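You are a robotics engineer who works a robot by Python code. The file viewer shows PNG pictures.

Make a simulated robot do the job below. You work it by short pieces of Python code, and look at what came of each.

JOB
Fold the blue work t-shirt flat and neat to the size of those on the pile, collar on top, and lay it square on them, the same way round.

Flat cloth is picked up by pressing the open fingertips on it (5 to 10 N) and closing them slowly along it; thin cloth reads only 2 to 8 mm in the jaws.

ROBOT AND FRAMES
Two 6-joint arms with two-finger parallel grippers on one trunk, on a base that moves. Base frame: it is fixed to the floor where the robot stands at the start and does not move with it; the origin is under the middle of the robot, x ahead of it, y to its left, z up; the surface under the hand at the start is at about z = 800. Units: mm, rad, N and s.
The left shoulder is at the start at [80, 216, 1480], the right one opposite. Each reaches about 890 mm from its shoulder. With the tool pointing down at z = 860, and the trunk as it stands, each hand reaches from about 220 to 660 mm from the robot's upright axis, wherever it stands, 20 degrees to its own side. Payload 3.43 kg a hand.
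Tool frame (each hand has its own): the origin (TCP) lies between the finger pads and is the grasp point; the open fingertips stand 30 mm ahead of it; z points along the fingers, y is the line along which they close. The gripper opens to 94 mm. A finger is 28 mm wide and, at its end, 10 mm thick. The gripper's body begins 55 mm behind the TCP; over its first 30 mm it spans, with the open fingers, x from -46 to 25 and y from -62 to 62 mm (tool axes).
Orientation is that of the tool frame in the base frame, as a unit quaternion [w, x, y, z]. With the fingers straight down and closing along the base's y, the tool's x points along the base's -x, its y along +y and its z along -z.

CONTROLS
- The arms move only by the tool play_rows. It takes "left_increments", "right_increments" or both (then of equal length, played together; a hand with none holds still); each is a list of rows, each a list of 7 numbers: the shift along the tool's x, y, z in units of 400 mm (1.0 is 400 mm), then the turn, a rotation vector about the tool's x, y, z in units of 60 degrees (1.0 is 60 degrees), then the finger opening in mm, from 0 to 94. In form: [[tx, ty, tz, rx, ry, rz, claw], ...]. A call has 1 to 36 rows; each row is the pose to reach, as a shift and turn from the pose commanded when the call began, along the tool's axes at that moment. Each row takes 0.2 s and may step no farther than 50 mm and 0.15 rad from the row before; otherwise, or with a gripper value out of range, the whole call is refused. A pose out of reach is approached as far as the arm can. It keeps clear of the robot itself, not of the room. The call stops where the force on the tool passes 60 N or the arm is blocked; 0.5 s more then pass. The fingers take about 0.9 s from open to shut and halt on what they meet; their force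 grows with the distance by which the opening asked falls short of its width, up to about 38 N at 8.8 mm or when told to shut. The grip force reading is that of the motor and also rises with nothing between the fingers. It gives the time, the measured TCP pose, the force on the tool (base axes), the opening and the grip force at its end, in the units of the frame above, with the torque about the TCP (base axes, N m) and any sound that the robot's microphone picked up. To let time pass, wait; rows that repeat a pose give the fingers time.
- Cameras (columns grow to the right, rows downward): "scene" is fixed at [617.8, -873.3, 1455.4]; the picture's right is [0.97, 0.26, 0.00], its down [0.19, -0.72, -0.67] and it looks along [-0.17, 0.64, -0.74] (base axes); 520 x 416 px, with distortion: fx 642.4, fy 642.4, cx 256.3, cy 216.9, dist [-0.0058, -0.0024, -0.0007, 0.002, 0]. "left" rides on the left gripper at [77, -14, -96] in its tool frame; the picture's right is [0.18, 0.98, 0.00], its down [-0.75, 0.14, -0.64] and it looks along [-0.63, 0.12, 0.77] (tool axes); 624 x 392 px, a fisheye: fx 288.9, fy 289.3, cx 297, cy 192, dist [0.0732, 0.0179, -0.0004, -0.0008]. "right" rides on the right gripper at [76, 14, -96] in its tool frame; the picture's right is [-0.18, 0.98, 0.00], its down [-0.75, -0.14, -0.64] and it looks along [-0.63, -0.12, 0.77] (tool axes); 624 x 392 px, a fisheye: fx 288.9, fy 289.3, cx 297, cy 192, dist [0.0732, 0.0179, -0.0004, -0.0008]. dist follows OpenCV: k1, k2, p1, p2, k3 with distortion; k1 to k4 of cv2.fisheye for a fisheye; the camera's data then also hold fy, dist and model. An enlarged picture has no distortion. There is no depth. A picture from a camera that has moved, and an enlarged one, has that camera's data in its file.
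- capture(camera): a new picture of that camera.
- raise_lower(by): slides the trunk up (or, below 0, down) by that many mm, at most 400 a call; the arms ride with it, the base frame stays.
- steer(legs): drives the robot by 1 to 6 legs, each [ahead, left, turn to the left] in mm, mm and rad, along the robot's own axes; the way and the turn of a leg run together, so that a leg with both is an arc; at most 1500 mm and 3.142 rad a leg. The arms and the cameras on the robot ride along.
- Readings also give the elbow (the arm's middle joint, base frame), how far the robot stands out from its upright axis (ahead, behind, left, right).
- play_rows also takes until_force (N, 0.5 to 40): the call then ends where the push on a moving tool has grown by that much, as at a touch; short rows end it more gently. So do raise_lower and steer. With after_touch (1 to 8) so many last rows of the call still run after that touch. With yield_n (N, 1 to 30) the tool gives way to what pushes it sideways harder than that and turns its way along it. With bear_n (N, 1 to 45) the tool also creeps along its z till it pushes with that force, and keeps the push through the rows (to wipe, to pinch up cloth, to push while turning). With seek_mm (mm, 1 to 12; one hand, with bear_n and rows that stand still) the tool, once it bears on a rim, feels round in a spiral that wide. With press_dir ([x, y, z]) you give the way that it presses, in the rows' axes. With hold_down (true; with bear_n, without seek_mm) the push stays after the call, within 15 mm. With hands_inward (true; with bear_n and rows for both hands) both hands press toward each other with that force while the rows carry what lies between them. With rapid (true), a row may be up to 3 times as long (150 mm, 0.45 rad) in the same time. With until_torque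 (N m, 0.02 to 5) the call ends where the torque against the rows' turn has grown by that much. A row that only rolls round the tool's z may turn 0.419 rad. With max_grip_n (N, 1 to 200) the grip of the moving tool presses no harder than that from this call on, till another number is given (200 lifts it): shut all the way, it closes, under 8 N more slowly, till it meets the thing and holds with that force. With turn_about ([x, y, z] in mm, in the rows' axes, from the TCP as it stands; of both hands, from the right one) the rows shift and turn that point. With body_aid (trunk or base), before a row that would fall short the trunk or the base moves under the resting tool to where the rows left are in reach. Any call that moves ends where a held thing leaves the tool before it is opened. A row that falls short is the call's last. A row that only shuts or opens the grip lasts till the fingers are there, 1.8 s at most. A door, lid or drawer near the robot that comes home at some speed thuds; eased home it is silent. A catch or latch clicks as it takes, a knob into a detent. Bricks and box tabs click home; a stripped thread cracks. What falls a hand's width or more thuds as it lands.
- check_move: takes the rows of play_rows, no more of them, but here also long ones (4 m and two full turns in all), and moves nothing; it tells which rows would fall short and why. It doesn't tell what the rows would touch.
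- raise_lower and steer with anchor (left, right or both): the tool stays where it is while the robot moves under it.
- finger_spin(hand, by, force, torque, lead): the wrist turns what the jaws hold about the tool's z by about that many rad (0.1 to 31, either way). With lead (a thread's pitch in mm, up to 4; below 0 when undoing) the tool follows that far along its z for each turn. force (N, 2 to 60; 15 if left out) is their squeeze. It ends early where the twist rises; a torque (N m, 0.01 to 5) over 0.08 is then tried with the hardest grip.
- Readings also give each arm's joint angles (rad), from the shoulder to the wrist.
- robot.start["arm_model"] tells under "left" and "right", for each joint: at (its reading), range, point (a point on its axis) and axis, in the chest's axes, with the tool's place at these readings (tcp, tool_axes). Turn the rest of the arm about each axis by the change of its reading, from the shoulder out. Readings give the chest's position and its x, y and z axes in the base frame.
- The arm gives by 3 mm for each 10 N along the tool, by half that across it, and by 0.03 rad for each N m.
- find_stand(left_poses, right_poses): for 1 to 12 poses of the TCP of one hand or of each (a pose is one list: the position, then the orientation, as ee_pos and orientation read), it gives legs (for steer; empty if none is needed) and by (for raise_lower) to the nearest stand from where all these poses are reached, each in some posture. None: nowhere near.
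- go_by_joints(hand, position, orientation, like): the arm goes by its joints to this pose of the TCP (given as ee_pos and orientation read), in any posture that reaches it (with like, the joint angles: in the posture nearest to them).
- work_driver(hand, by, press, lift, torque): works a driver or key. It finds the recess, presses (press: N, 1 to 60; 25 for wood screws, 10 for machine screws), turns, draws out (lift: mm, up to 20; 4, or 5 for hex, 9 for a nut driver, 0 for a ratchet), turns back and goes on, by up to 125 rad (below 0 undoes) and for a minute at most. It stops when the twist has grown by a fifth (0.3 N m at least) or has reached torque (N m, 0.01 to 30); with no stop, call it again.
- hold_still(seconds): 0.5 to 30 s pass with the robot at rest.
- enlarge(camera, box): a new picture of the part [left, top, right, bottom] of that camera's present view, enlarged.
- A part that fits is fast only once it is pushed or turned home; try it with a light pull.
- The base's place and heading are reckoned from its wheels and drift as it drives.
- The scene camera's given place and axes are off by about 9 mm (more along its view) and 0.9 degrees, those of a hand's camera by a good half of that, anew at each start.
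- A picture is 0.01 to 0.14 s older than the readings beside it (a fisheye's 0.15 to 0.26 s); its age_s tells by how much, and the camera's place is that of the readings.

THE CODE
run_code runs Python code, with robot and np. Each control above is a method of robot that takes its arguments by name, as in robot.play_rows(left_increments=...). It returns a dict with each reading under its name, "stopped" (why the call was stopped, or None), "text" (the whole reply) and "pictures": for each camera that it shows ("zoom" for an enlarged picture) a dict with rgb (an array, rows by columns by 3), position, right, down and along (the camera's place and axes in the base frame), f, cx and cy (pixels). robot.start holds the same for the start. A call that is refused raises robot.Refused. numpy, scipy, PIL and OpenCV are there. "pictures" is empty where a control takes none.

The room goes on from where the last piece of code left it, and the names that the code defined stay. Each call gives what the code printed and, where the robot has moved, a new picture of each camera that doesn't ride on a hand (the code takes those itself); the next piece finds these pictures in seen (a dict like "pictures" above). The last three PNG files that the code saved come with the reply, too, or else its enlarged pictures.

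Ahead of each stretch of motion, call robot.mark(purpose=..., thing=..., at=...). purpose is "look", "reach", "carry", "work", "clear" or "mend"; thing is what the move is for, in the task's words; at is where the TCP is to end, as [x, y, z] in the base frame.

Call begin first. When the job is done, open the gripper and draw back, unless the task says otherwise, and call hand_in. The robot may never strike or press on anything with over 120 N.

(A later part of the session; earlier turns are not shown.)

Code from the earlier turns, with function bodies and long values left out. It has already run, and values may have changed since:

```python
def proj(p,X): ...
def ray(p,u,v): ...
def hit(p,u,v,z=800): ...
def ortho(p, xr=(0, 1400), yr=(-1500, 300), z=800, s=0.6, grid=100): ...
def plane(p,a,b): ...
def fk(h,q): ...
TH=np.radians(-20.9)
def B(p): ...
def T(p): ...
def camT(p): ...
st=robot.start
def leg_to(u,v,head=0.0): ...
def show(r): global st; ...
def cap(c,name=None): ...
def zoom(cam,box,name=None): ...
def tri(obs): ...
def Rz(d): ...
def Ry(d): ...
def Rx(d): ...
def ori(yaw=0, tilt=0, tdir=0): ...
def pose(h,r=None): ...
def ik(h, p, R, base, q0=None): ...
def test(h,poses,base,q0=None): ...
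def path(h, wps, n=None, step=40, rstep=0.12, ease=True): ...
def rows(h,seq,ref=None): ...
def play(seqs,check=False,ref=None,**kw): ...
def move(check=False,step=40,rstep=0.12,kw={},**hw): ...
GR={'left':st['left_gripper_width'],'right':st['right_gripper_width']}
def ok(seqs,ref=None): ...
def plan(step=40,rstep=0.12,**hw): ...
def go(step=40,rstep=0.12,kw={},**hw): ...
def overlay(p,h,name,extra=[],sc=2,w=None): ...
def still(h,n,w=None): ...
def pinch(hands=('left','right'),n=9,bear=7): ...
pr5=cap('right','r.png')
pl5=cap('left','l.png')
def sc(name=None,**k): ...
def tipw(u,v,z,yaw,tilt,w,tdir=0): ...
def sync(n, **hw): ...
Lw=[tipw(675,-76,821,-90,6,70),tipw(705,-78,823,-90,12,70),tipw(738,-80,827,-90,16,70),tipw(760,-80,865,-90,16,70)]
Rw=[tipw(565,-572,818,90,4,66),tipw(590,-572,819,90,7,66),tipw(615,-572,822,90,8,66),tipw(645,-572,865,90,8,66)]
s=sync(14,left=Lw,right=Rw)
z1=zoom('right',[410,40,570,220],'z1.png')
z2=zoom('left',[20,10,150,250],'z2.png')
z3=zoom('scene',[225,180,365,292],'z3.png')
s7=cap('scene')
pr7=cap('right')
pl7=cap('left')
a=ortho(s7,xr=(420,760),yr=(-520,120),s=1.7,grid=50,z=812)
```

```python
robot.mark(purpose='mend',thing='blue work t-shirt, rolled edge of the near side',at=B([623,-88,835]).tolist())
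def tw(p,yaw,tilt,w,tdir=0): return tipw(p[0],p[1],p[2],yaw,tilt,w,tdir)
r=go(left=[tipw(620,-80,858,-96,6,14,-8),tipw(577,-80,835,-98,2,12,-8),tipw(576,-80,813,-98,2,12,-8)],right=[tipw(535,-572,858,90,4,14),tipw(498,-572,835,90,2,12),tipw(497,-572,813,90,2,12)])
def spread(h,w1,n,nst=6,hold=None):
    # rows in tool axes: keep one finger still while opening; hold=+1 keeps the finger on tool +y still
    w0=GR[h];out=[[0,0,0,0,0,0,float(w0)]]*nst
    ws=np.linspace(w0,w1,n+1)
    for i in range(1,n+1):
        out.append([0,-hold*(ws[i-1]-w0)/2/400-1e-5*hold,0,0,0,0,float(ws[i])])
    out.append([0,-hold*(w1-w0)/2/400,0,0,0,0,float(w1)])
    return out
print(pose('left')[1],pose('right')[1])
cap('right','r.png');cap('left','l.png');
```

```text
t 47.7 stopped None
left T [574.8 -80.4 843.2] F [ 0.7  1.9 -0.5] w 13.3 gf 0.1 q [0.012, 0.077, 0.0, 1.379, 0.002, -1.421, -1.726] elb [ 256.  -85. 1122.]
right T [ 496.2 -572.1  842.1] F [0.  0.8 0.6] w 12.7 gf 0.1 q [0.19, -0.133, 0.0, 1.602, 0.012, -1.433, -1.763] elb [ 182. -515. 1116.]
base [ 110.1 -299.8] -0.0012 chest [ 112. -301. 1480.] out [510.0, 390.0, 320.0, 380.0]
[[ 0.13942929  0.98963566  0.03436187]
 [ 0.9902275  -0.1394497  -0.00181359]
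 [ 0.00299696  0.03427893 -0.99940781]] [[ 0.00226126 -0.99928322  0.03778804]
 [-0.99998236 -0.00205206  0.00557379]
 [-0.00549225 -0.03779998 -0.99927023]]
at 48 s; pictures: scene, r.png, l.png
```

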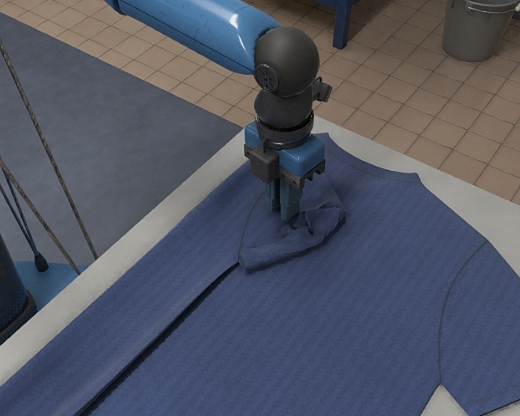

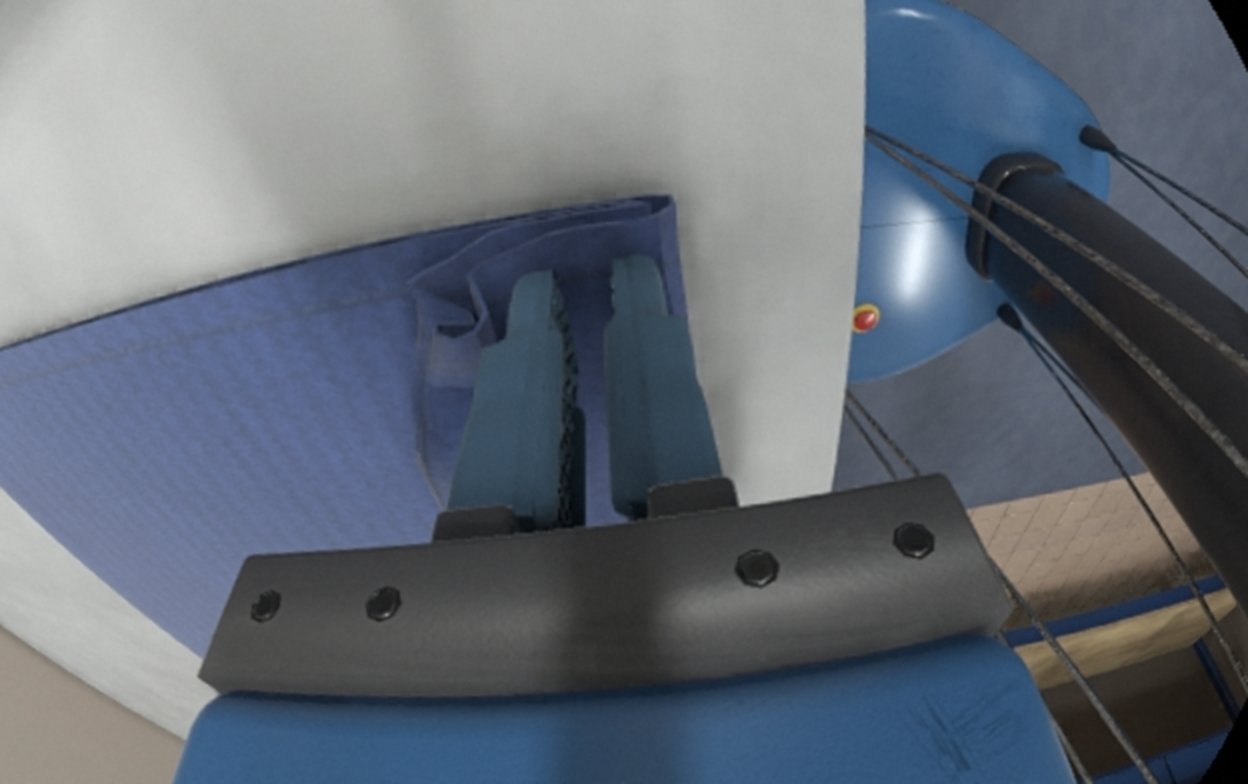

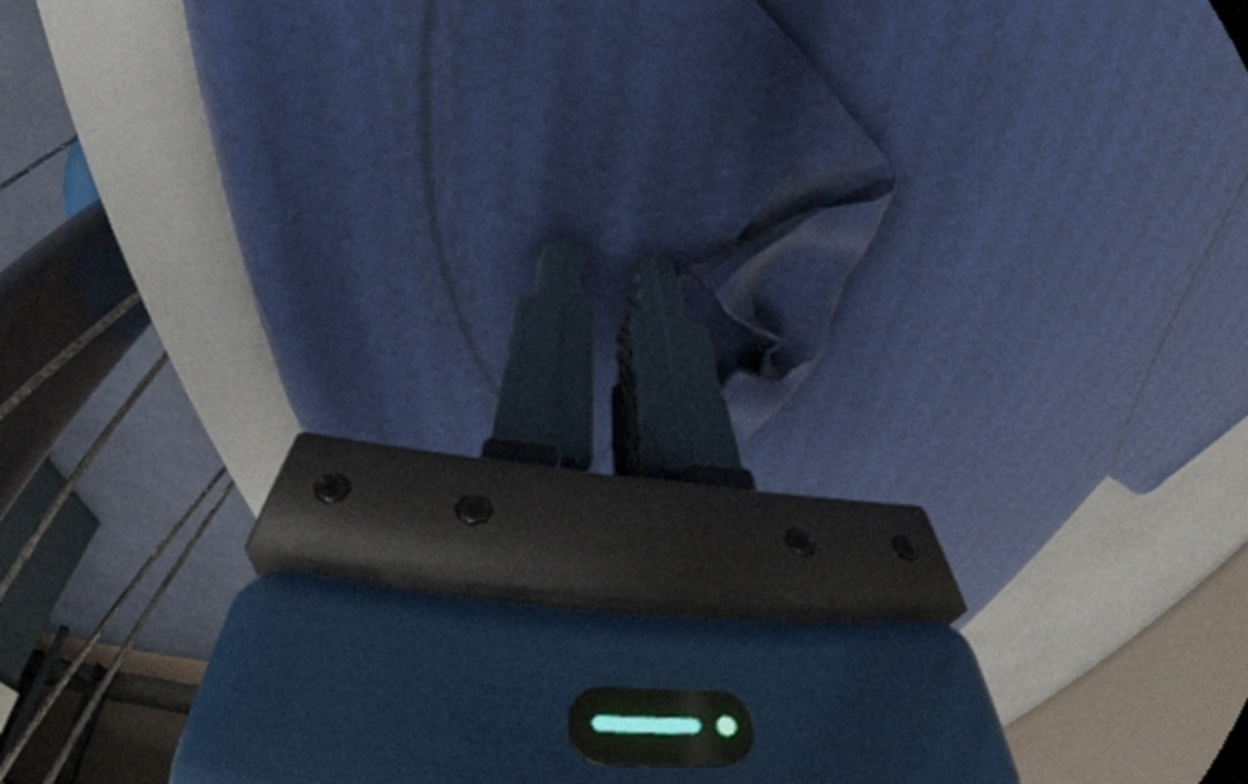

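```python
r=robot.play_rows(left_increments=spread('left',94,16,6,-1),right_increments=spread('right',88,16,6,+1),bear_n=5)
GR['left']=94;GR['right']=88;show(r)
cap('right','r.png');cap('left','l.png');
```

```text
t 53.1 stopped None
left T [615.  -85.9 835.7] F [-0.9 -0.   3.4] w 93.9 gf 0.0 q [0.0, 0.213, 0.0, 1.178, 0.007, -1.365, -1.71] elb [ 304.  -85. 1134.]
right T [ 533.1 -571.7  836. ] F [-0.8 -1.   3.5] w 88.0 gf 0.4 q [0.166, -0.021, 0.0, 1.468, 0.007, -1.417, -1.73] elb [ 221. -522. 1117.]
base [ 110.  -299.8] -0.0012 chest [ 111. -301. 1480.] out [570.0, 390.0, 320.0, 380.0]
at 53 s; pictures: scene, r.png, l.png
```

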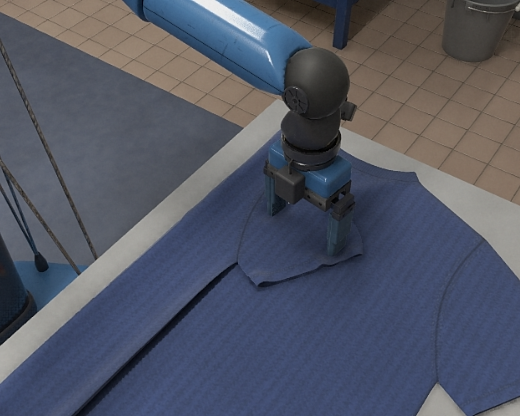

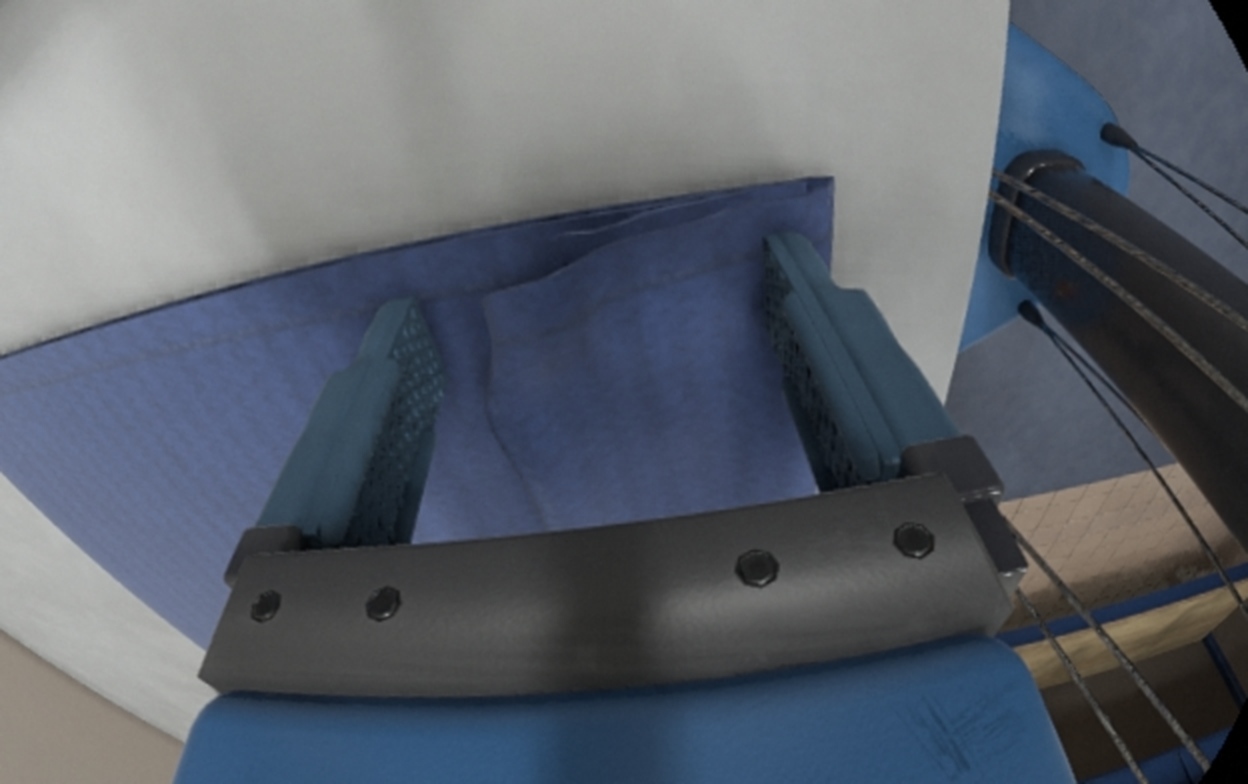

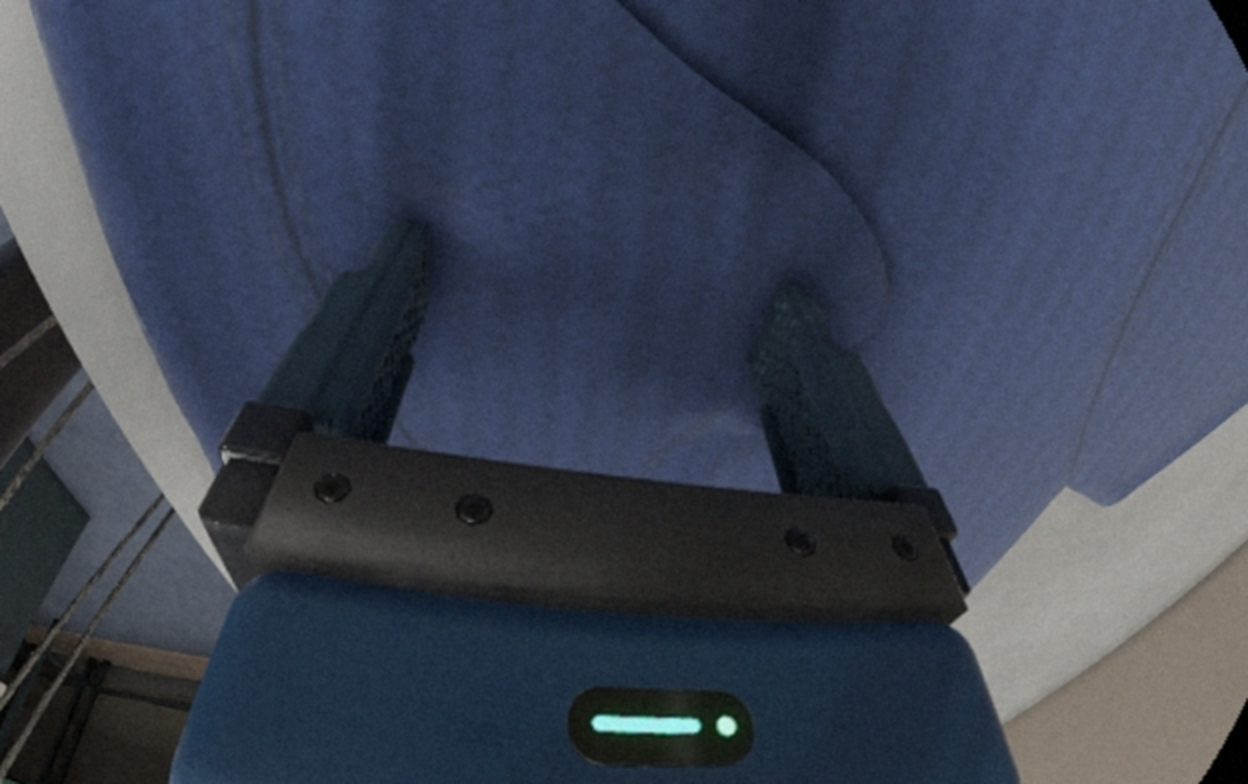

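```python
org=np.array([111,-300,0.])
for nm,p,pts in [('r5',pr5,[(660,80),(690,5),(672,180),(690,320),(760,387),(820,3),(950,50),(1043,190)]),('l5',pl5,[(608,40),(610,90),(575,0),(207,140),(460,366)])]:
    for uv in pts: print(nm,uv,[np.round(hit(p,uv[0]/2,uv[1]/2,z)[:2]-org[:2]) for z in (100,220)])
for base in [(245,-325,-10,1350),(245,-325,-14,1380),(250,-325,0,1290)]:
    print(base)
    test('left',[tipw(*a)[:2] for a in [(955,-78,850,-90,0,0),(955,-78,802,-90,0,0),(915,-78,880,-90,0,0),(840,-78,930,-90,15,0),(754,-78,950,-90,28,0),(640,-78,910,-90,30,0),(568,-78,820,-90,25,0),(560,-78,804,-90,0,0),(560,-78,860,-90,0,0)]],base)
    test('right',[tipw(*a)[:2] for a in [(835,-575,850,90,0,0),(835,-575,802,90,0,0),(754,-575,870,90,15,0),(690,-575,820,90,25,0),(680,-575,860,90,0,0)]],base)
```

```text
r5 (660, 80) [array([ 236., -184.]), array([ 245., -207.])]
r5 (690, 5) [array([ 182., -280.]), array([ 199., -290.])]
r5 (672, 180) [array([238., -32.]), array([247., -77.])]
r5 (690, 320) [array([234., 228.]), array([244., 146.])]
r5 (760, 387) [array([110., 407.]), array([137., 299.])]
r5 (820, 3) [array([   3., -265.]), array([  45., -277.])]
r5 (950, 50) [array([-201., -188.]), array([-129., -211.])]
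r5 (1043, 190) [array([-418.,   53.]), array([-316.,   -4.])]
l5 (608, 40) [array([222., 207.]), array([217., 221.])]
l5 (610, 90) [array([239., 139.]), array([231., 162.])]
l5 (575, 0) [array([169., 253.]), array([171., 260.])]
l5 (207, 140) [array([-387.,   -6.]), array([-306.,   38.])]
l5 (460, 366) [array([  57., -397.]), array([  75., -298.])]
(245, -325, -10, 1350)
left [955. -78. 880.] err 0.0 q [ 0.26  0.76  0.83 -0.   -1.6  -1.65] elb [ 638. -104. 1114.]
left [955. -78. 832.] err 0.0 q [ 0.26  0.82  0.58 -0.   -1.39 -1.65] elb [ 650. -103. 1129.]
left [915. -78. 910.] err 0.0 q [ 0.26  0.61  1.2  -0.   -1.81 -1.66] elb [ 599. -106. 1075.]
left [832. -78. 959.] err 0.0 q [ 0.29  0.28  1.88  0.03 -1.9  -1.67] elb [ 496. -111. 1012.]
left [740. -78. 976.] err 0.0 q [ 0.34 -0.06  2.31  0.08 -1.77 -1.71] elb [ 377. -124.  986.]
left [625. -78. 936.] err 0.0 q [ 0.47 -0.48  2.49  0.14 -1.51 -1.83] elb [ 232. -165. 1012.]
left [555. -78. 847.] err 0.0 q [ 0.6  -0.69  2.33  0.18 -1.25 -2.02] elb [ 177. -209. 1047.]
left [560. -78. 834.] err 0.0 q [ 0.41 -0.42  2.21 -0.   -1.8  -1.81] elb [ 251. -153. 1004.]
left [560. -78. 890.] err 0.0 q [ 0.41 -0.38  2.37 -0.   -1.99 -1.81] elb [ 263. -150. 1000.]
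right [ 835. -575.  880.] err 0.0 q [-0.13  0.58  1.16  0.   -1.74 -1.61] elb [ 516. -561. 1068.]
right [ 835. -575.  832.] err 0.0 q [-0.13  0.59  1.    0.   -1.59 -1.61] elb [ 517. -561. 1069.]
right [ 746. -575.  899.] err 0.0 q [-0.12  0.18  1.81  0.02 -1.73 -1.62] elb [ 389. -557. 1001.]
right [ 677. -575.  847.] err 0.0 q [-0.1  -0.13  1.96  0.03 -1.4  -1.65] elb [ 275. -550.  986.]
right [ 680. -575.  890.] err 0.0 q [-0.11  0.15  1.85  0.   -2.   -1.63] elb [ 376. -557.  997.]
(245, -325, -14, 1380)
left [955. -78. 880.] err 0.0 q [ 0.34  0.72  0.82 -0.   -1.54 -1.67] elb [ 640. -109. 1132.]
left [955. -78. 832.] err 0.0 q [ 0.34  0.8   0.51 -0.   -1.31 -1.67] elb [ 659. -107. 1154.]
left [915. -78. 910.] err 0.0 q [ 0.35  0.56  1.19 -0.   -1.76 -1.68] elb [ 598. -111. 1093.]
left [832. -78. 959.] err 0.0 q [ 0.38  0.21  1.87  0.04 -1.82 -1.7 ] elb [ 487. -119. 1034.]
left [740. -78. 976.] err 0.0 q [ 0.45 -0.13  2.28  0.1  -1.66 -1.75] elb [ 363. -137. 1016.]
left [625. -78. 936.] err 0.0 q [ 0.61 -0.54  2.43  0.18 -1.39 -1.93] elb [ 230. -191. 1050.]
left [555. -78. 847.] err 0.0 q [ 0.79 -0.7   2.24  0.24 -1.17 -2.17] elb [ 198. -242. 1080.]
left [560. -78. 834.] err 0.0 q [ 0.54 -0.45  2.14 -0.   -1.69 -1.87] elb [ 254. -172. 1038.]
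left [560. -78. 890.] err 0.0 q [ 0.54 -0.44  2.31 -0.   -1.87 -1.87] elb [ 259. -170. 1036.]
right [ 835. -575.  880.] err 0.0 q [-0.21  0.64  0.96  0.   -1.6  -1.61] elb [ 517. -563. 1112.]
right [ 835. -575.  832.] err 0.0 q [-0.21  0.68  0.74  0.   -1.42 -1.61] elb [ 527. -563. 1122.]
right [ 746. -575.  899.] err 0.0 q [-0.19  0.21  1.68  0.01 -1.63 -1.62] elb [ 380. -559. 1033.]
right [ 677. -575.  847.] err 0.0 q [-0.18 -0.1   1.84  0.03 -1.3  -1.64] elb [ 272. -554. 1016.]
right [ 680. -575.  890.] err 0.0 q [-0.19  0.17  1.72  0.   -1.89 -1.62] elb [ 368. -559. 1029.]
(250, -325, 0, 1290)
left [955. -78. 880.] err 0.0 q [ 0.05  0.9   0.76 -0.   -1.66 -1.62] elb [ 636.  -94. 1093.]
left [955. -78. 832.] err 0.0 q [ 0.05  0.93  0.54 -0.   -1.47 -1.62] elb [ 643.  -94. 1105.]
left [915. -78. 910.] err 0.0 q [ 0.05  0.75  1.15 -0.   -1.89 -1.62] elb [ 602.  -95. 1049.]
left [832. -78. 959.] err 3.1 q [ 0.07  0.43  1.85  0.02 -2.01 -1.63] elb [513. -96. 976.]
left [740. -78. 976.] err 0.0 q [ 0.1   0.13  2.32  0.05 -1.97 -1.64] elb [ 414. -101.  936.]
left [625. -78. 936.] err 4.0 q [ 0.16 -0.28  2.57  0.08 -1.77 -1.7 ] elb [ 265. -120.  932.]
left [555. -78. 847.] err 0.0 q [ 0.22 -0.59  2.48  0.09 -1.46 -1.78] elb [ 163. -147.  968.]
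left [560. -78. 834.] err 2.9 q [ 0.14 -0.3   2.32 -0.   -2.01 -1.71] elb [ 258. -119.  933.]
left [560. -78. 890.] err 31.8 q [ 0.13 -0.34  2.48 -0.   -2.01 -1.71] elb [ 244. -121.  936.]
right [ 835. -575.  880.] err 0.0 q [ 0.07  0.49  1.51  0.   -2.   -1.64] elb [ 531. -554.  987.]
right [ 835. -575.  832.] err 0.0 q [ 0.07  0.45  1.41  0.   -1.86 -1.64] elb [ 521. -554.  980.]
right [ 746. -575.  899.] err 0.0 q [ 0.09  0.14  2.07  0.03 -1.95 -1.65] elb [ 418. -549.  937.]
right [ 677. -575.  847.] err 0.0 q [ 0.13 -0.21  2.23  0.06 -1.59 -1.69] elb [ 291. -535.  928.]
right [ 680. -575.  890.] err 36.0 q [ 0.1   0.    2.15  0.   -2.01 -1.67] elb [ 368. -544.  928.]
at 53 s; pictures: none, as the robot has not moved
```

```python
def curbase():
    x,y,h=st['robot x, y, heading'];b=T([x,y,0]);return (b[0],b[1],np.degrees(h-TH),st['chest position'][2])
def before(wp,nb):
    # the pose now that becomes wp after the robot has moved to nb
    cb=curbase();p,R,w=wp
    M=Rz(cb[2]-nb[2])
    return (M@(np.array(p)-np.array([nb[0],nb[1],nb[3]]))+np.array([cb[0],cb[1],cb[3]]),M@R,w)
nb=(240,-325,-14,1375)
robot.mark(purpose='reach',thing='blue work t-shirt, far sleeve and hem corner',at=B([950,-78,832]).tolist())
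Lf=before(tipw(950,-78,850,-90,0,34),nb);Rf=before(tipw(832,-574,850,90,0,34),nb)
print(Lf[0],Rf[0])
pL,RL=pose('left');pR,RR=pose('right')
r=go(left=[(pL+[2,0,30],RL,94),Lf],right=[(pR+[2,0,30],RR,88),Rf])
r=robot.steer(legs=[leg_to(nb[0],nb[1],np.radians(nb[2]))]);show(r)
if not r['stopped']:
    r=robot.raise_lower(by=nb[3]-st['chest position'][2]);show(r)
pr8=cap('right');pl8=cap('left');overlay(pr8,'right','r.png');overlay(pl8,'left','l.png')
```

```text
[739.64205562 110.86603134 984.8       ] [ 744.51528986 -398.95379133  984.8       ]
t 55.9 stopped None
left T [739.3 109.9 985.2] F [-0.5  1.7 -0.7] w 33.8 gf 0.1 q [0.344, 0.705, 0.0, 0.862, 0.003, -1.559, -1.677] elb [ 439.    4. 1228.]
right T [ 743.5 -398.6  985. ] F [ 0.1 -1.4 -0.1] w 33.8 gf 0.0 q [-0.211, 0.634, 0.0, 0.991, -0.003, -1.62, -1.604] elb [ 431. -465. 1210.]
base [ 109.9 -299.9] -0.0012 chest [ 111. -302. 1480.] out [680.0, 390.0, 510.0, 350.0]
t 58.2 stopped None
left T [951.7 -72.  985.3] F [2.1 0.2 0.2] w 33.8 gf 0.1 q [0.342, 0.703, 0.0, 0.864, 0.003, -1.559, -1.676] elb [ 635. -107. 1228.]
right T [ 836.6 -567.4  985.6] F [ 0.4 -1.3 -0.9] w 33.8 gf 0.2 q [-0.211, 0.632, 0.0, 0.995, -0.003, -1.62, -1.604] elb [ 518. -560. 1209.]
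base [ 247.6 -326.4] -0.2312 chest [ 244. -325. 1480.] out [680.0, 350.0, 510.0, 340.0]
t 60.0 stopped None
left T [953.7 -73.2 880. ] F [ 0.8  1.6 -0.6] w 33.8 gf 0.1 q [0.342, 0.705, 0.0, 0.864, 0.003, -1.559, -1.676] elb [ 636. -107. 1123.]
right T [ 838.5 -568.3  880.1] F [-0.1 -2.3  0.9] w 33.8 gf 0.0 q [-0.211, 0.632, 0.0, 0.997, -0.002, -1.621, -1.604] elb [ 518. -560. 1104.]
base [ 248.2 -326.7] -0.2312 chest [ 247. -326. 1375.] out [680.0, 350.0, 510.0, 340.0]
at 60 s; pictures: scene, r.png, l.png
```

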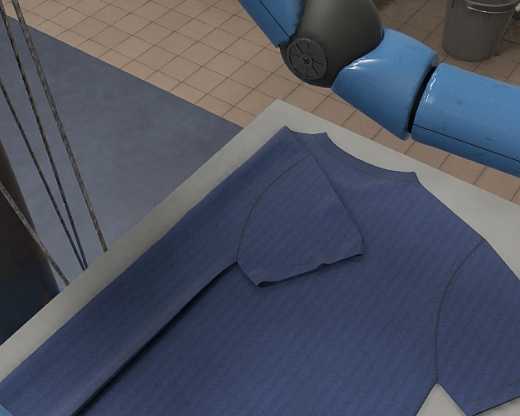

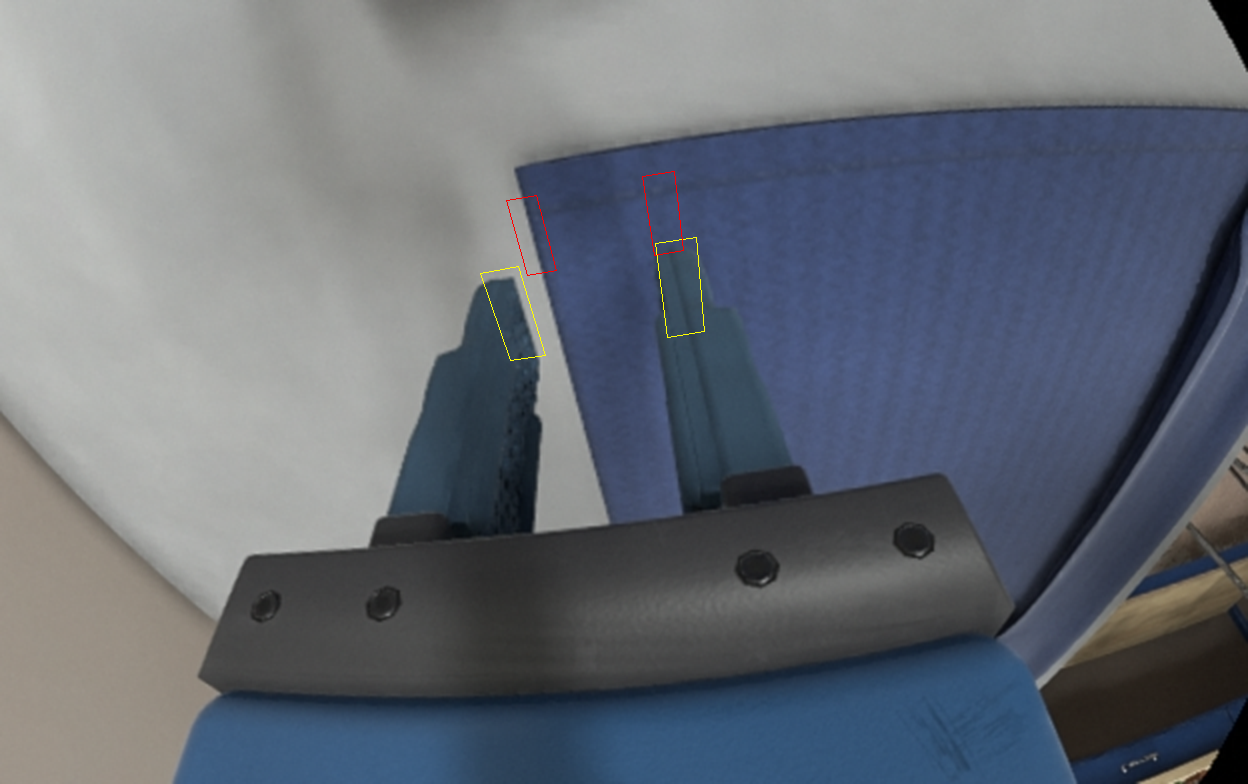

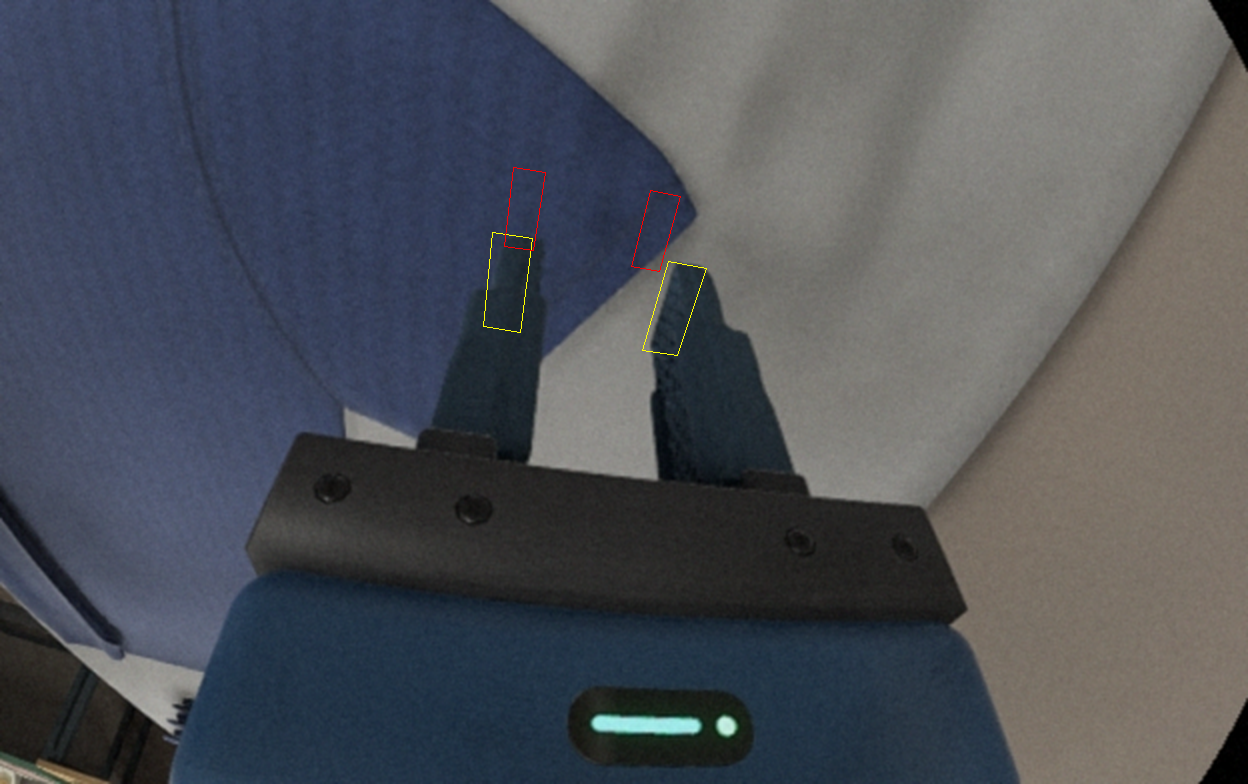

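```python
print('hem',hit(pr8,515/2,168/2,802),hit(pr8,609/2,522/2,802),hit(pr8,1247/2,110/2,802))
print('tip',hit(pl8,697/2,213/2,802),'farpit',hit(pl8,344/2,407/2,802),'hem far',hit(pl8,205/2,671/2,802))
s8=sc('o.png',xr=(400,950),yr=(-550,150),s=1.5,z=805)
for uv in [(286,126),(200,206),(100,298),(0,388)]: print('near fold',hit(s8,*uv,807))
for nm,uv in dict(neck1=(325,132),neck2=(414,172),farpit=(438,383)).items(): print(nm,np.round(hit(s8,*uv,802)))
```

```text
hem [ 860.22236571 -591.94759989  802.        ] [ 859.52606429 -412.24042983  802.        ] [ 580.78341329 -594.36273162  802.        ]
tip [988.00630982 -63.85063593 802.        ] farpit [ 864.96912807 -173.75118057  802.        ] hem far [ 665.91125468 -566.39202502  802.        ]
near fold [474.53464676  56.16776378 807.        ]
near fold [ 473.5426361  -153.43753618  807.        ]
near fold [ 471.45825059 -343.75671444  807.        ]
near fold [ 467.79545807 -493.73320447  807.        ]
neck1 [528.  85. 802.]
neck2 [680.  85. 802.]
farpit [ 854. -203.  802.]
at 60 s; pictures: o.png
```

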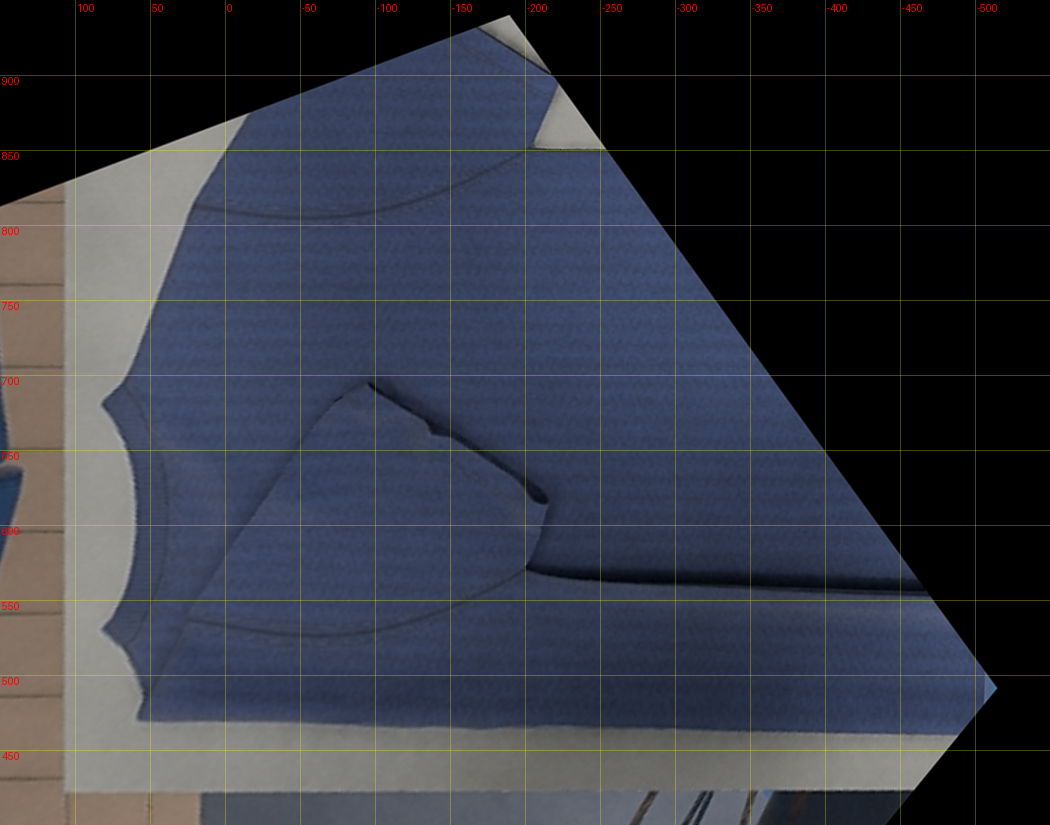

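```python
r=go(left=[tipw(952.5,-68,811,-90,0,34)],right=[tipw(835,-573,811,90,0,34)])
def pinch_rows(h,n=7,nst=6,hold=0,tail=3):
    w0=GR[h];out=[[0,0,0,0,0,0,float(w0)]]*nst
    ws=np.linspace(w0,0,n+1)
    for i in range(1,n+1):
        out.append([0,hold*((w0-max(ws[i-1],4))/2+0.3)/400,0,0,0,0,float(ws[i])])
    for i in range(tail): out.append([0,hold*((w0-4)/2+0.3)/400,0,0,0,0,0.])
    return out
robot.mark(purpose='work',thing='blue work t-shirt, fold the far side in',at=B([587,-68,850]).tolist())
# hold=+1: the finger on tool +y stays still (TCP moves to +y)
r=robot.play_rows(left_increments=pinch_rows('left',hold=-1),right_increments=pinch_rows('right',hold=+1),bear_n=7)
GR['left']=0;GR['right']=0;show(r)
zoom('right',[240,70,360,190],'z1.png');zoom('left',[240,70,370,190],'z2.png');
```

```text
t 61.8 stopped None
left T [950.8 -67.8 840.9] F [ 1.3  2.4 -1.1] w 33.8 gf 0.2 q [0.349, 0.738, 0.0, 0.677, -0.003, -1.412, -1.682] elb [ 644. -104. 1132.]
right T [ 834.2 -574.   840.3] F [ 0.3 -1.4  0.4] w 33.8 gf 0.1 q [-0.199, 0.642, 0.0, 0.852, 0.003, -1.496, -1.607] elb [ 521. -563. 1107.]
base [ 248.2 -326.7] -0.2312 chest [ 247. -326. 1375.] out [680.0, 350.0, 510.0, 340.0]
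t 65.5 stopped None
left T [938.3 -67.1 832.7] F [4.1 0.3 7.7] w 3.1 gf 38.2 q [0.356, 0.684, 0.0, 0.749, 0.005, -1.428, -1.695] elb [ 631. -104. 1118.]
right T [ 820.4 -573.3  832.6] F [ 1.5 -0.7  7.4] w 5.6 gf 6.2 q [-0.201, 0.586, 0.0, 0.923, -0.002, -1.506, -1.604] elb [ 506. -563. 1094.]
base [ 248.2 -326.7] -0.2312 chest [ 246. -326. 1375.] out [670.0, 350.0, 510.0, 340.0]
at 66 s; pictures: scene, z1.png, z2.png
```

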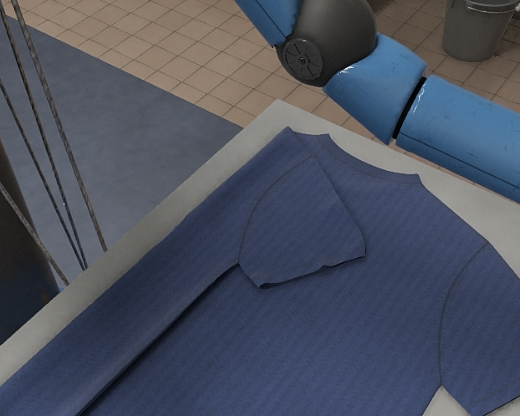

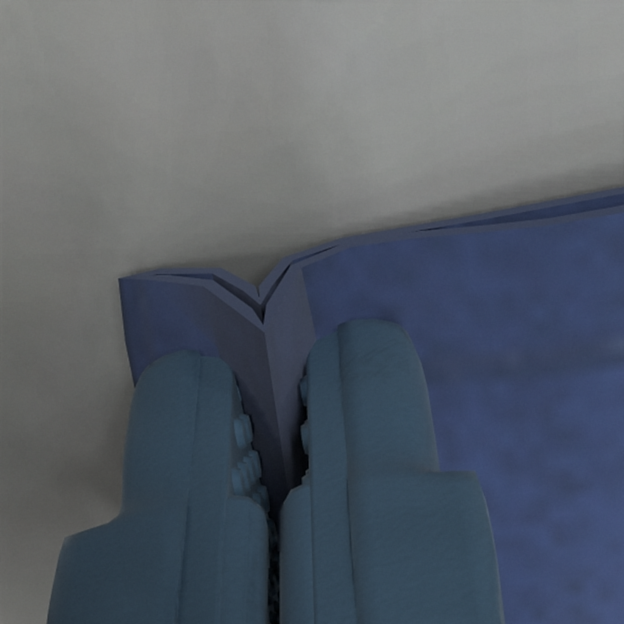

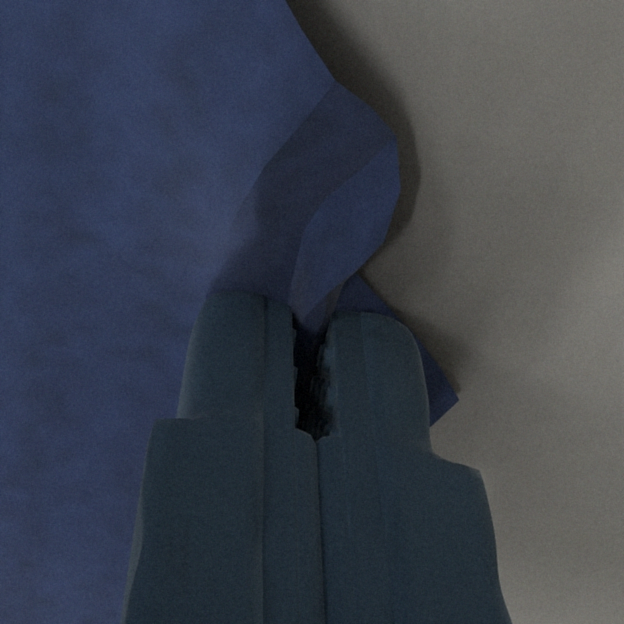

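```python
Lw=[tipw(925,-68,850,-90,0,0),tipw(882,-68,903,-90,4,0),tipw(820,-68,938,-90,14,0),tipw(758,-68,948,-90,24,0),tipw(680,-68,924,-90,27,0),tipw(616,-68,872,-90,22,0),tipw(592,-68,823,-90,15,0)]
Rw=[tipw(815,-573,830,90,0,0),tipw(797,-573,856,90,3,0),tipw(772,-573,872,90,8,0),tipw(746,-573,876,90,13,0),tipw(720,-573,866,90,17,0),tipw(701,-573,845,90,18,0),tipw(696,-573,821,90,15,0)]
s=sync(26,left=Lw,right=Rw)
for h in s:
    p,R=pose(h);s[h]=[(p+[0,0,z],R,0) for z in (1.5,3,4.5)]+[(q+[0,0,max(0,p[2]+5.5+0.5*i-q[2]) if i<4 else 0],Q,w) for i,(q,Q,w) in enumerate(s[h])]
if ok(s):
    r=play(s)
    pr9=cap('right','r.png');pl9=cap('left','l.png');s9=sc('o.png',xr=(400,950),yr=(-550,150),s=1.5,z=805)
```

```text
left hand would fall short: row 21, 22, 23, 24, 25, 26, 27, 28, 29 (row 21: the arm would meet the robot's body; short by 6.0 mm and 0.0 rad; no clear posture reaches the last pose from here; it does with the base 0.0 mm ahead and 100.0 to the left; it does with the tool turned by [0.471, 0.227, 0.087] rad about the base axes; with body_aid the robot looks for a place from which the rows are in reach)
at 66 s; pictures: scene
```

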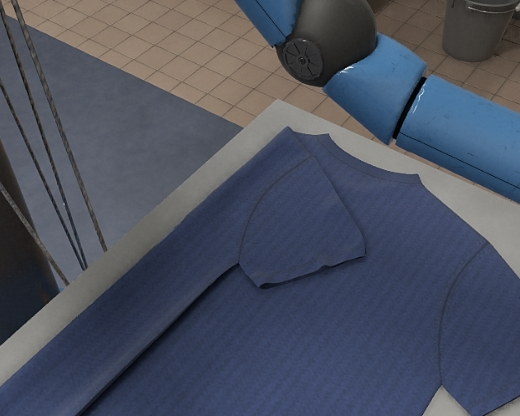

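```python
def build(Lw,Rw):
    s=sync(26,left=Lw,right=Rw)
    for h in s:
        p,R=pose(h);s[h]=[(p+[0,0,z],R,0) for z in (1.5,3,4.5)]+[(q+[0,0,max(0,p[2]+5.5+0.5*i-q[2]) if i<4 else 0],Q,w) for i,(q,Q,w) in enumerate(s[h])]
    return s
for tl in [(0,3,10,16,14,6,0),(0,2,8,13,10,2,-5)]:
    Lw=[tipw(u,-68,z,-90,t,0) for (u,z),t in zip([(925,850),(882,900),(820,930),(758,935),(680,912),(616,866),(592,823)],tl)]
    s=build(Lw,Rw);print(tl,ok(s))
    test('left',[w[:2] for w in Lw],curbase())
```

```text
left hand would fall short: row 25, 26, 27, 28, 29 (row 25: the arm would meet the robot's body; short by 6.0 mm and 0.017 rad; no clear posture reaches the last pose from here; it does with the base 0.0 mm ahead and 100.0 to the left; it does with the tool turned by [0.244, 0.105, 0.0] rad about the base axes; with body_aid the robot looks for a place from which the rows are in reach)
(0, 3, 10, 16, 14, 6, 0) False
left [925. -68. 880.] err 0.0 q [ 0.35  0.6   1.06 -0.   -1.65 -1.69] elb [ 608. -107. 1096.]
left [880. -68. 930.] err 0.0 q [ 0.37  0.44  1.48  0.01 -1.86 -1.7 ] elb [ 561. -110. 1063.]
left [815. -68. 960.] err 0.0 q [ 0.4   0.23  1.88  0.03 -1.94 -1.72] elb [ 491. -116. 1030.]
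left [750. -68. 964.] err 0.0 q [ 0.44  0.01  2.16  0.06 -1.89 -1.75] elb [ 416. -126. 1013.]
left [673. -68. 941.] err 0.0 q [ 0.5  -0.2   2.3   0.07 -1.86 -1.81] elb [ 340. -144. 1013.]
left [613. -68. 896.] err 0.0 q [ 0.53 -0.33  2.27  0.03 -1.84 -1.86] elb [ 295. -160. 1020.]
left [592. -68. 853.] err 0.0 q [ 0.53 -0.35  2.15 -0.   -1.8  -1.87] elb [ 288. -162. 1022.]
(0, 2, 8, 13, 10, 2, -5) True
left [925. -68. 880.] err 0.0 q [ 0.35  0.6   1.06 -0.   -1.65 -1.69] elb [ 608. -107. 1096.]
left [881. -68. 930.] err 0.0 q [ 0.36  0.45  1.46  0.   -1.87 -1.7 ] elb [ 565. -109. 1065.]
left [816. -68. 960.] err 0.0 q [ 0.39  0.25  1.86  0.02 -1.97 -1.72] elb [ 499. -115. 1033.]
left [751. -68. 964.] err 0.0 q [ 0.43  0.05  2.13  0.05 -1.95 -1.75] elb [ 428. -124. 1015.]
left [675. -68. 942.] err 0.0 q [ 0.48 -0.15  2.27  0.05 -1.94 -1.8 ] elb [ 357. -140. 1011.]
left [615. -68. 896.] err 0.0 q [ 0.51 -0.29  2.24  0.01 -1.92 -1.85] elb [ 311. -153. 1017.]
left [595. -68. 853.] err 0.0 q [ 0.51 -0.3   2.11 -0.03 -1.89 -1.85] elb [ 307. -154. 1018.]
at 66 s; pictures: scene
```

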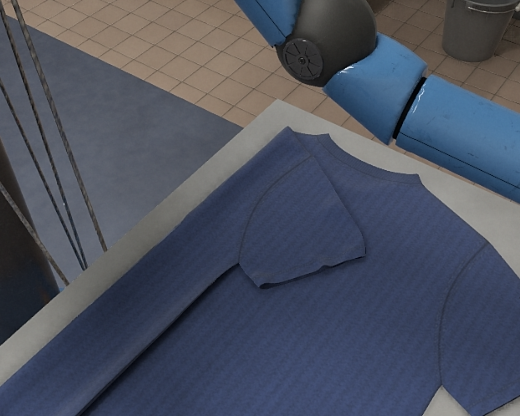

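```python
if ok(s):
    r=play(s)
    pr9=cap('right','r.png');pl9=cap('left','l.png');s9=sc('o.png',xr=(400,950),yr=(-550,150),s=1.5,z=805)
```

```text
t 72.3 stopped None
left T [593.  -69.4 851.8] F [1.7 1.3 1.6] w 3.1 gf 38.1 q [0.501, -0.298, 0.0, 2.107, -0.031, -1.895, -1.841] elb [ 306. -154. 1018.]
right T [ 686.9 -573.2  847.6] F [ 0.7 -0.6  1.1] w 5.6 gf 6.1 q [-0.182, 0.017, 0.0, 1.773, 0.017, -1.538, -1.621] elb [ 318. -557. 1013.]
base [ 248.2 -326.7] -0.2312 chest [ 247. -326. 1375.] out [520.0, 350.0, 430.0, 340.0]
at 73 s; pictures: scene, r.png, l.png, o.png
```

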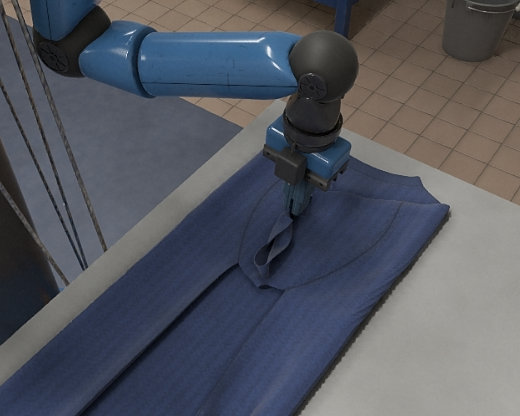

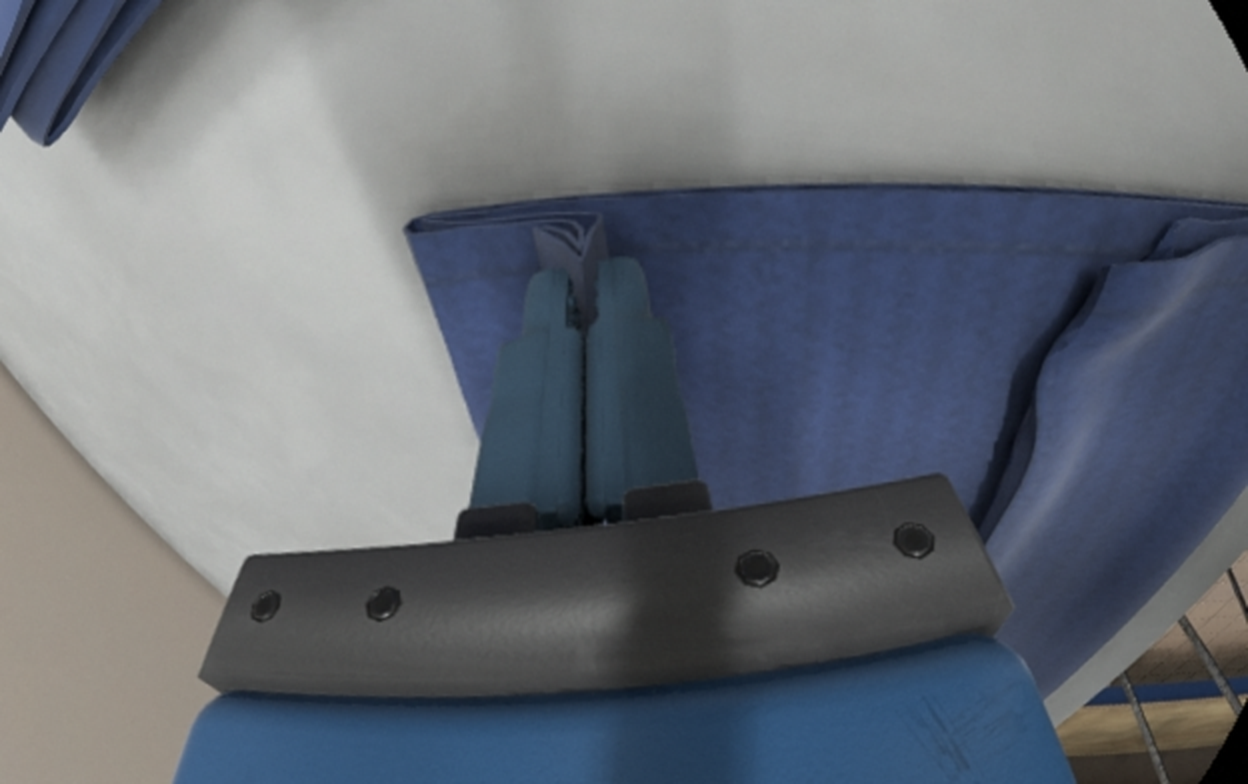

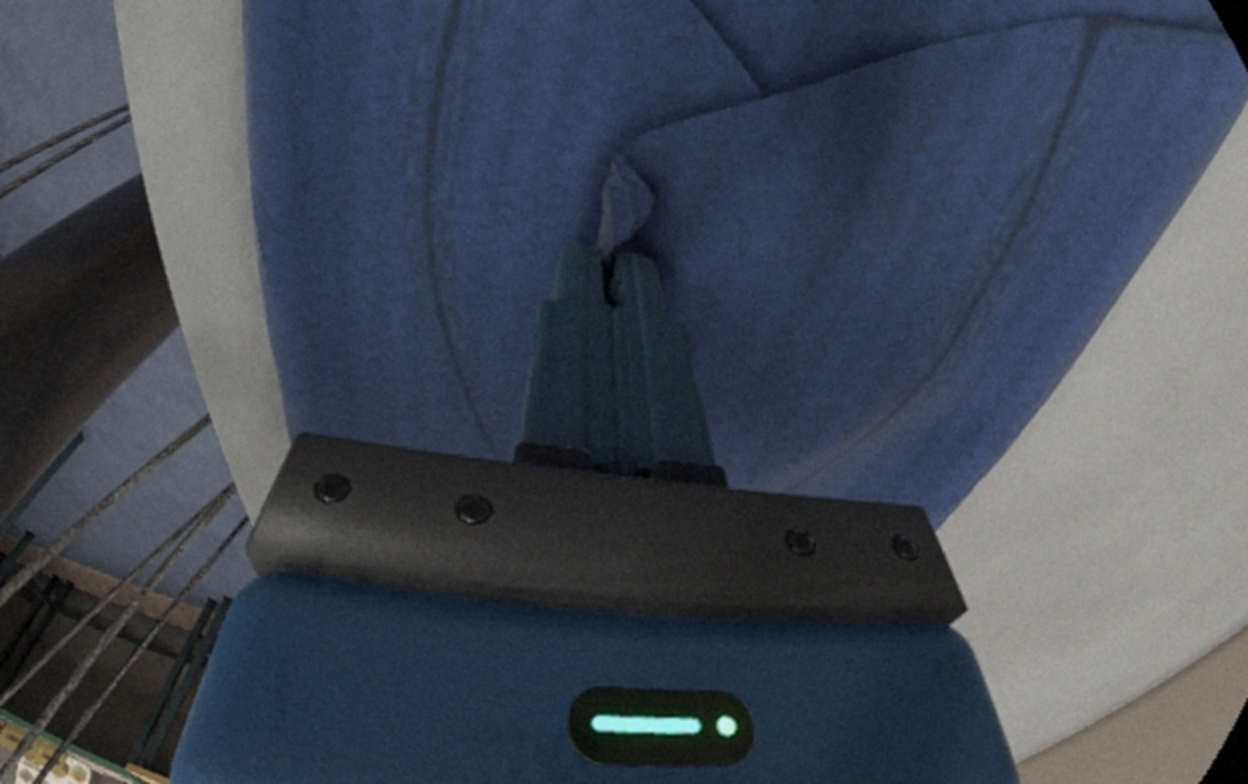

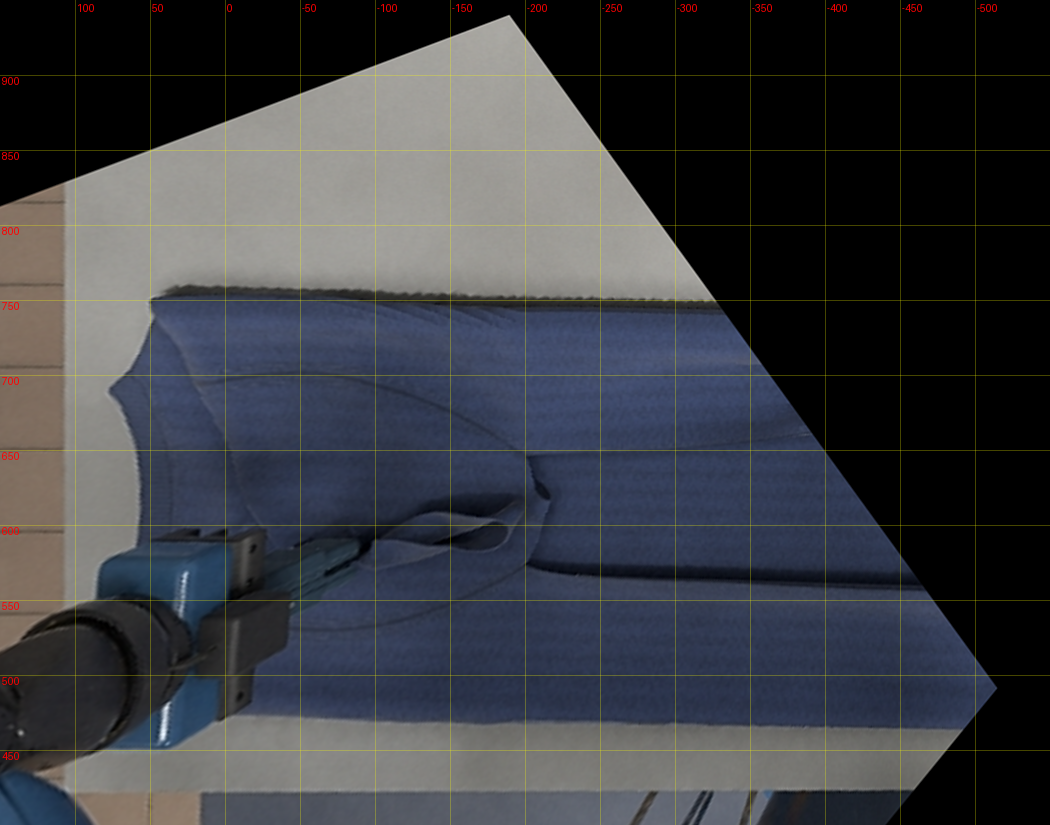

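```python
print('hem fold',hit(pr9,404/2,229/2,806),hit(pr9,478/2,436/2,806))
robot.mark(purpose='clear',thing='blue work t-shirt, far side',at=B([596,-68,880]).tolist())
pL,RL=pose('left');pR,RR=pose('right')
s={'left':[(pL,RL,44),(pL+[1,0,8],RL,44),(pL+[2,0,20],RL,44),(pL+[3,0,28],RL,44)],
   'right':[(pR,RR,44),tipw(694,-573,829,90,11,44),tipw(694,-573,841,90,5,44),tipw(694,-573,849,90,0,44)]}
if ok(s):
    r=play(s)
    pr10=cap('right','r.png');pl10=cap('left','l.png');zoom('scene',[220,170,390,306],'z3.png')
```

```text
hem fold [ 753.02187231 -592.63801465  806.        ] [ 757.9518115  -505.51982533  806.        ]
t 74.6 stopped None
left T [595.5 -69.3 879.7] F [ 2.3  1.3 -1.1] w 44.0 gf 0.1 q [0.499, -0.279, 0.0, 2.18, -0.031, -1.986, -1.843] elb [ 313. -152. 1016.]
right T [ 694.8 -572.5  879.2] F [ 0.3 -1.5 -1.8] w 43.7 gf 0.2 q [-0.192, 0.194, 0.0, 1.676, -0.002, -1.871, -1.614] elb [ 380. -559. 1027.]
base [ 248.2 -326.7] -0.2312 chest [ 247. -326. 1375.] out [540.0, 350.0, 430.0, 340.0]
at 75 s; pictures: scene, r.png, l.png, z3.png
```

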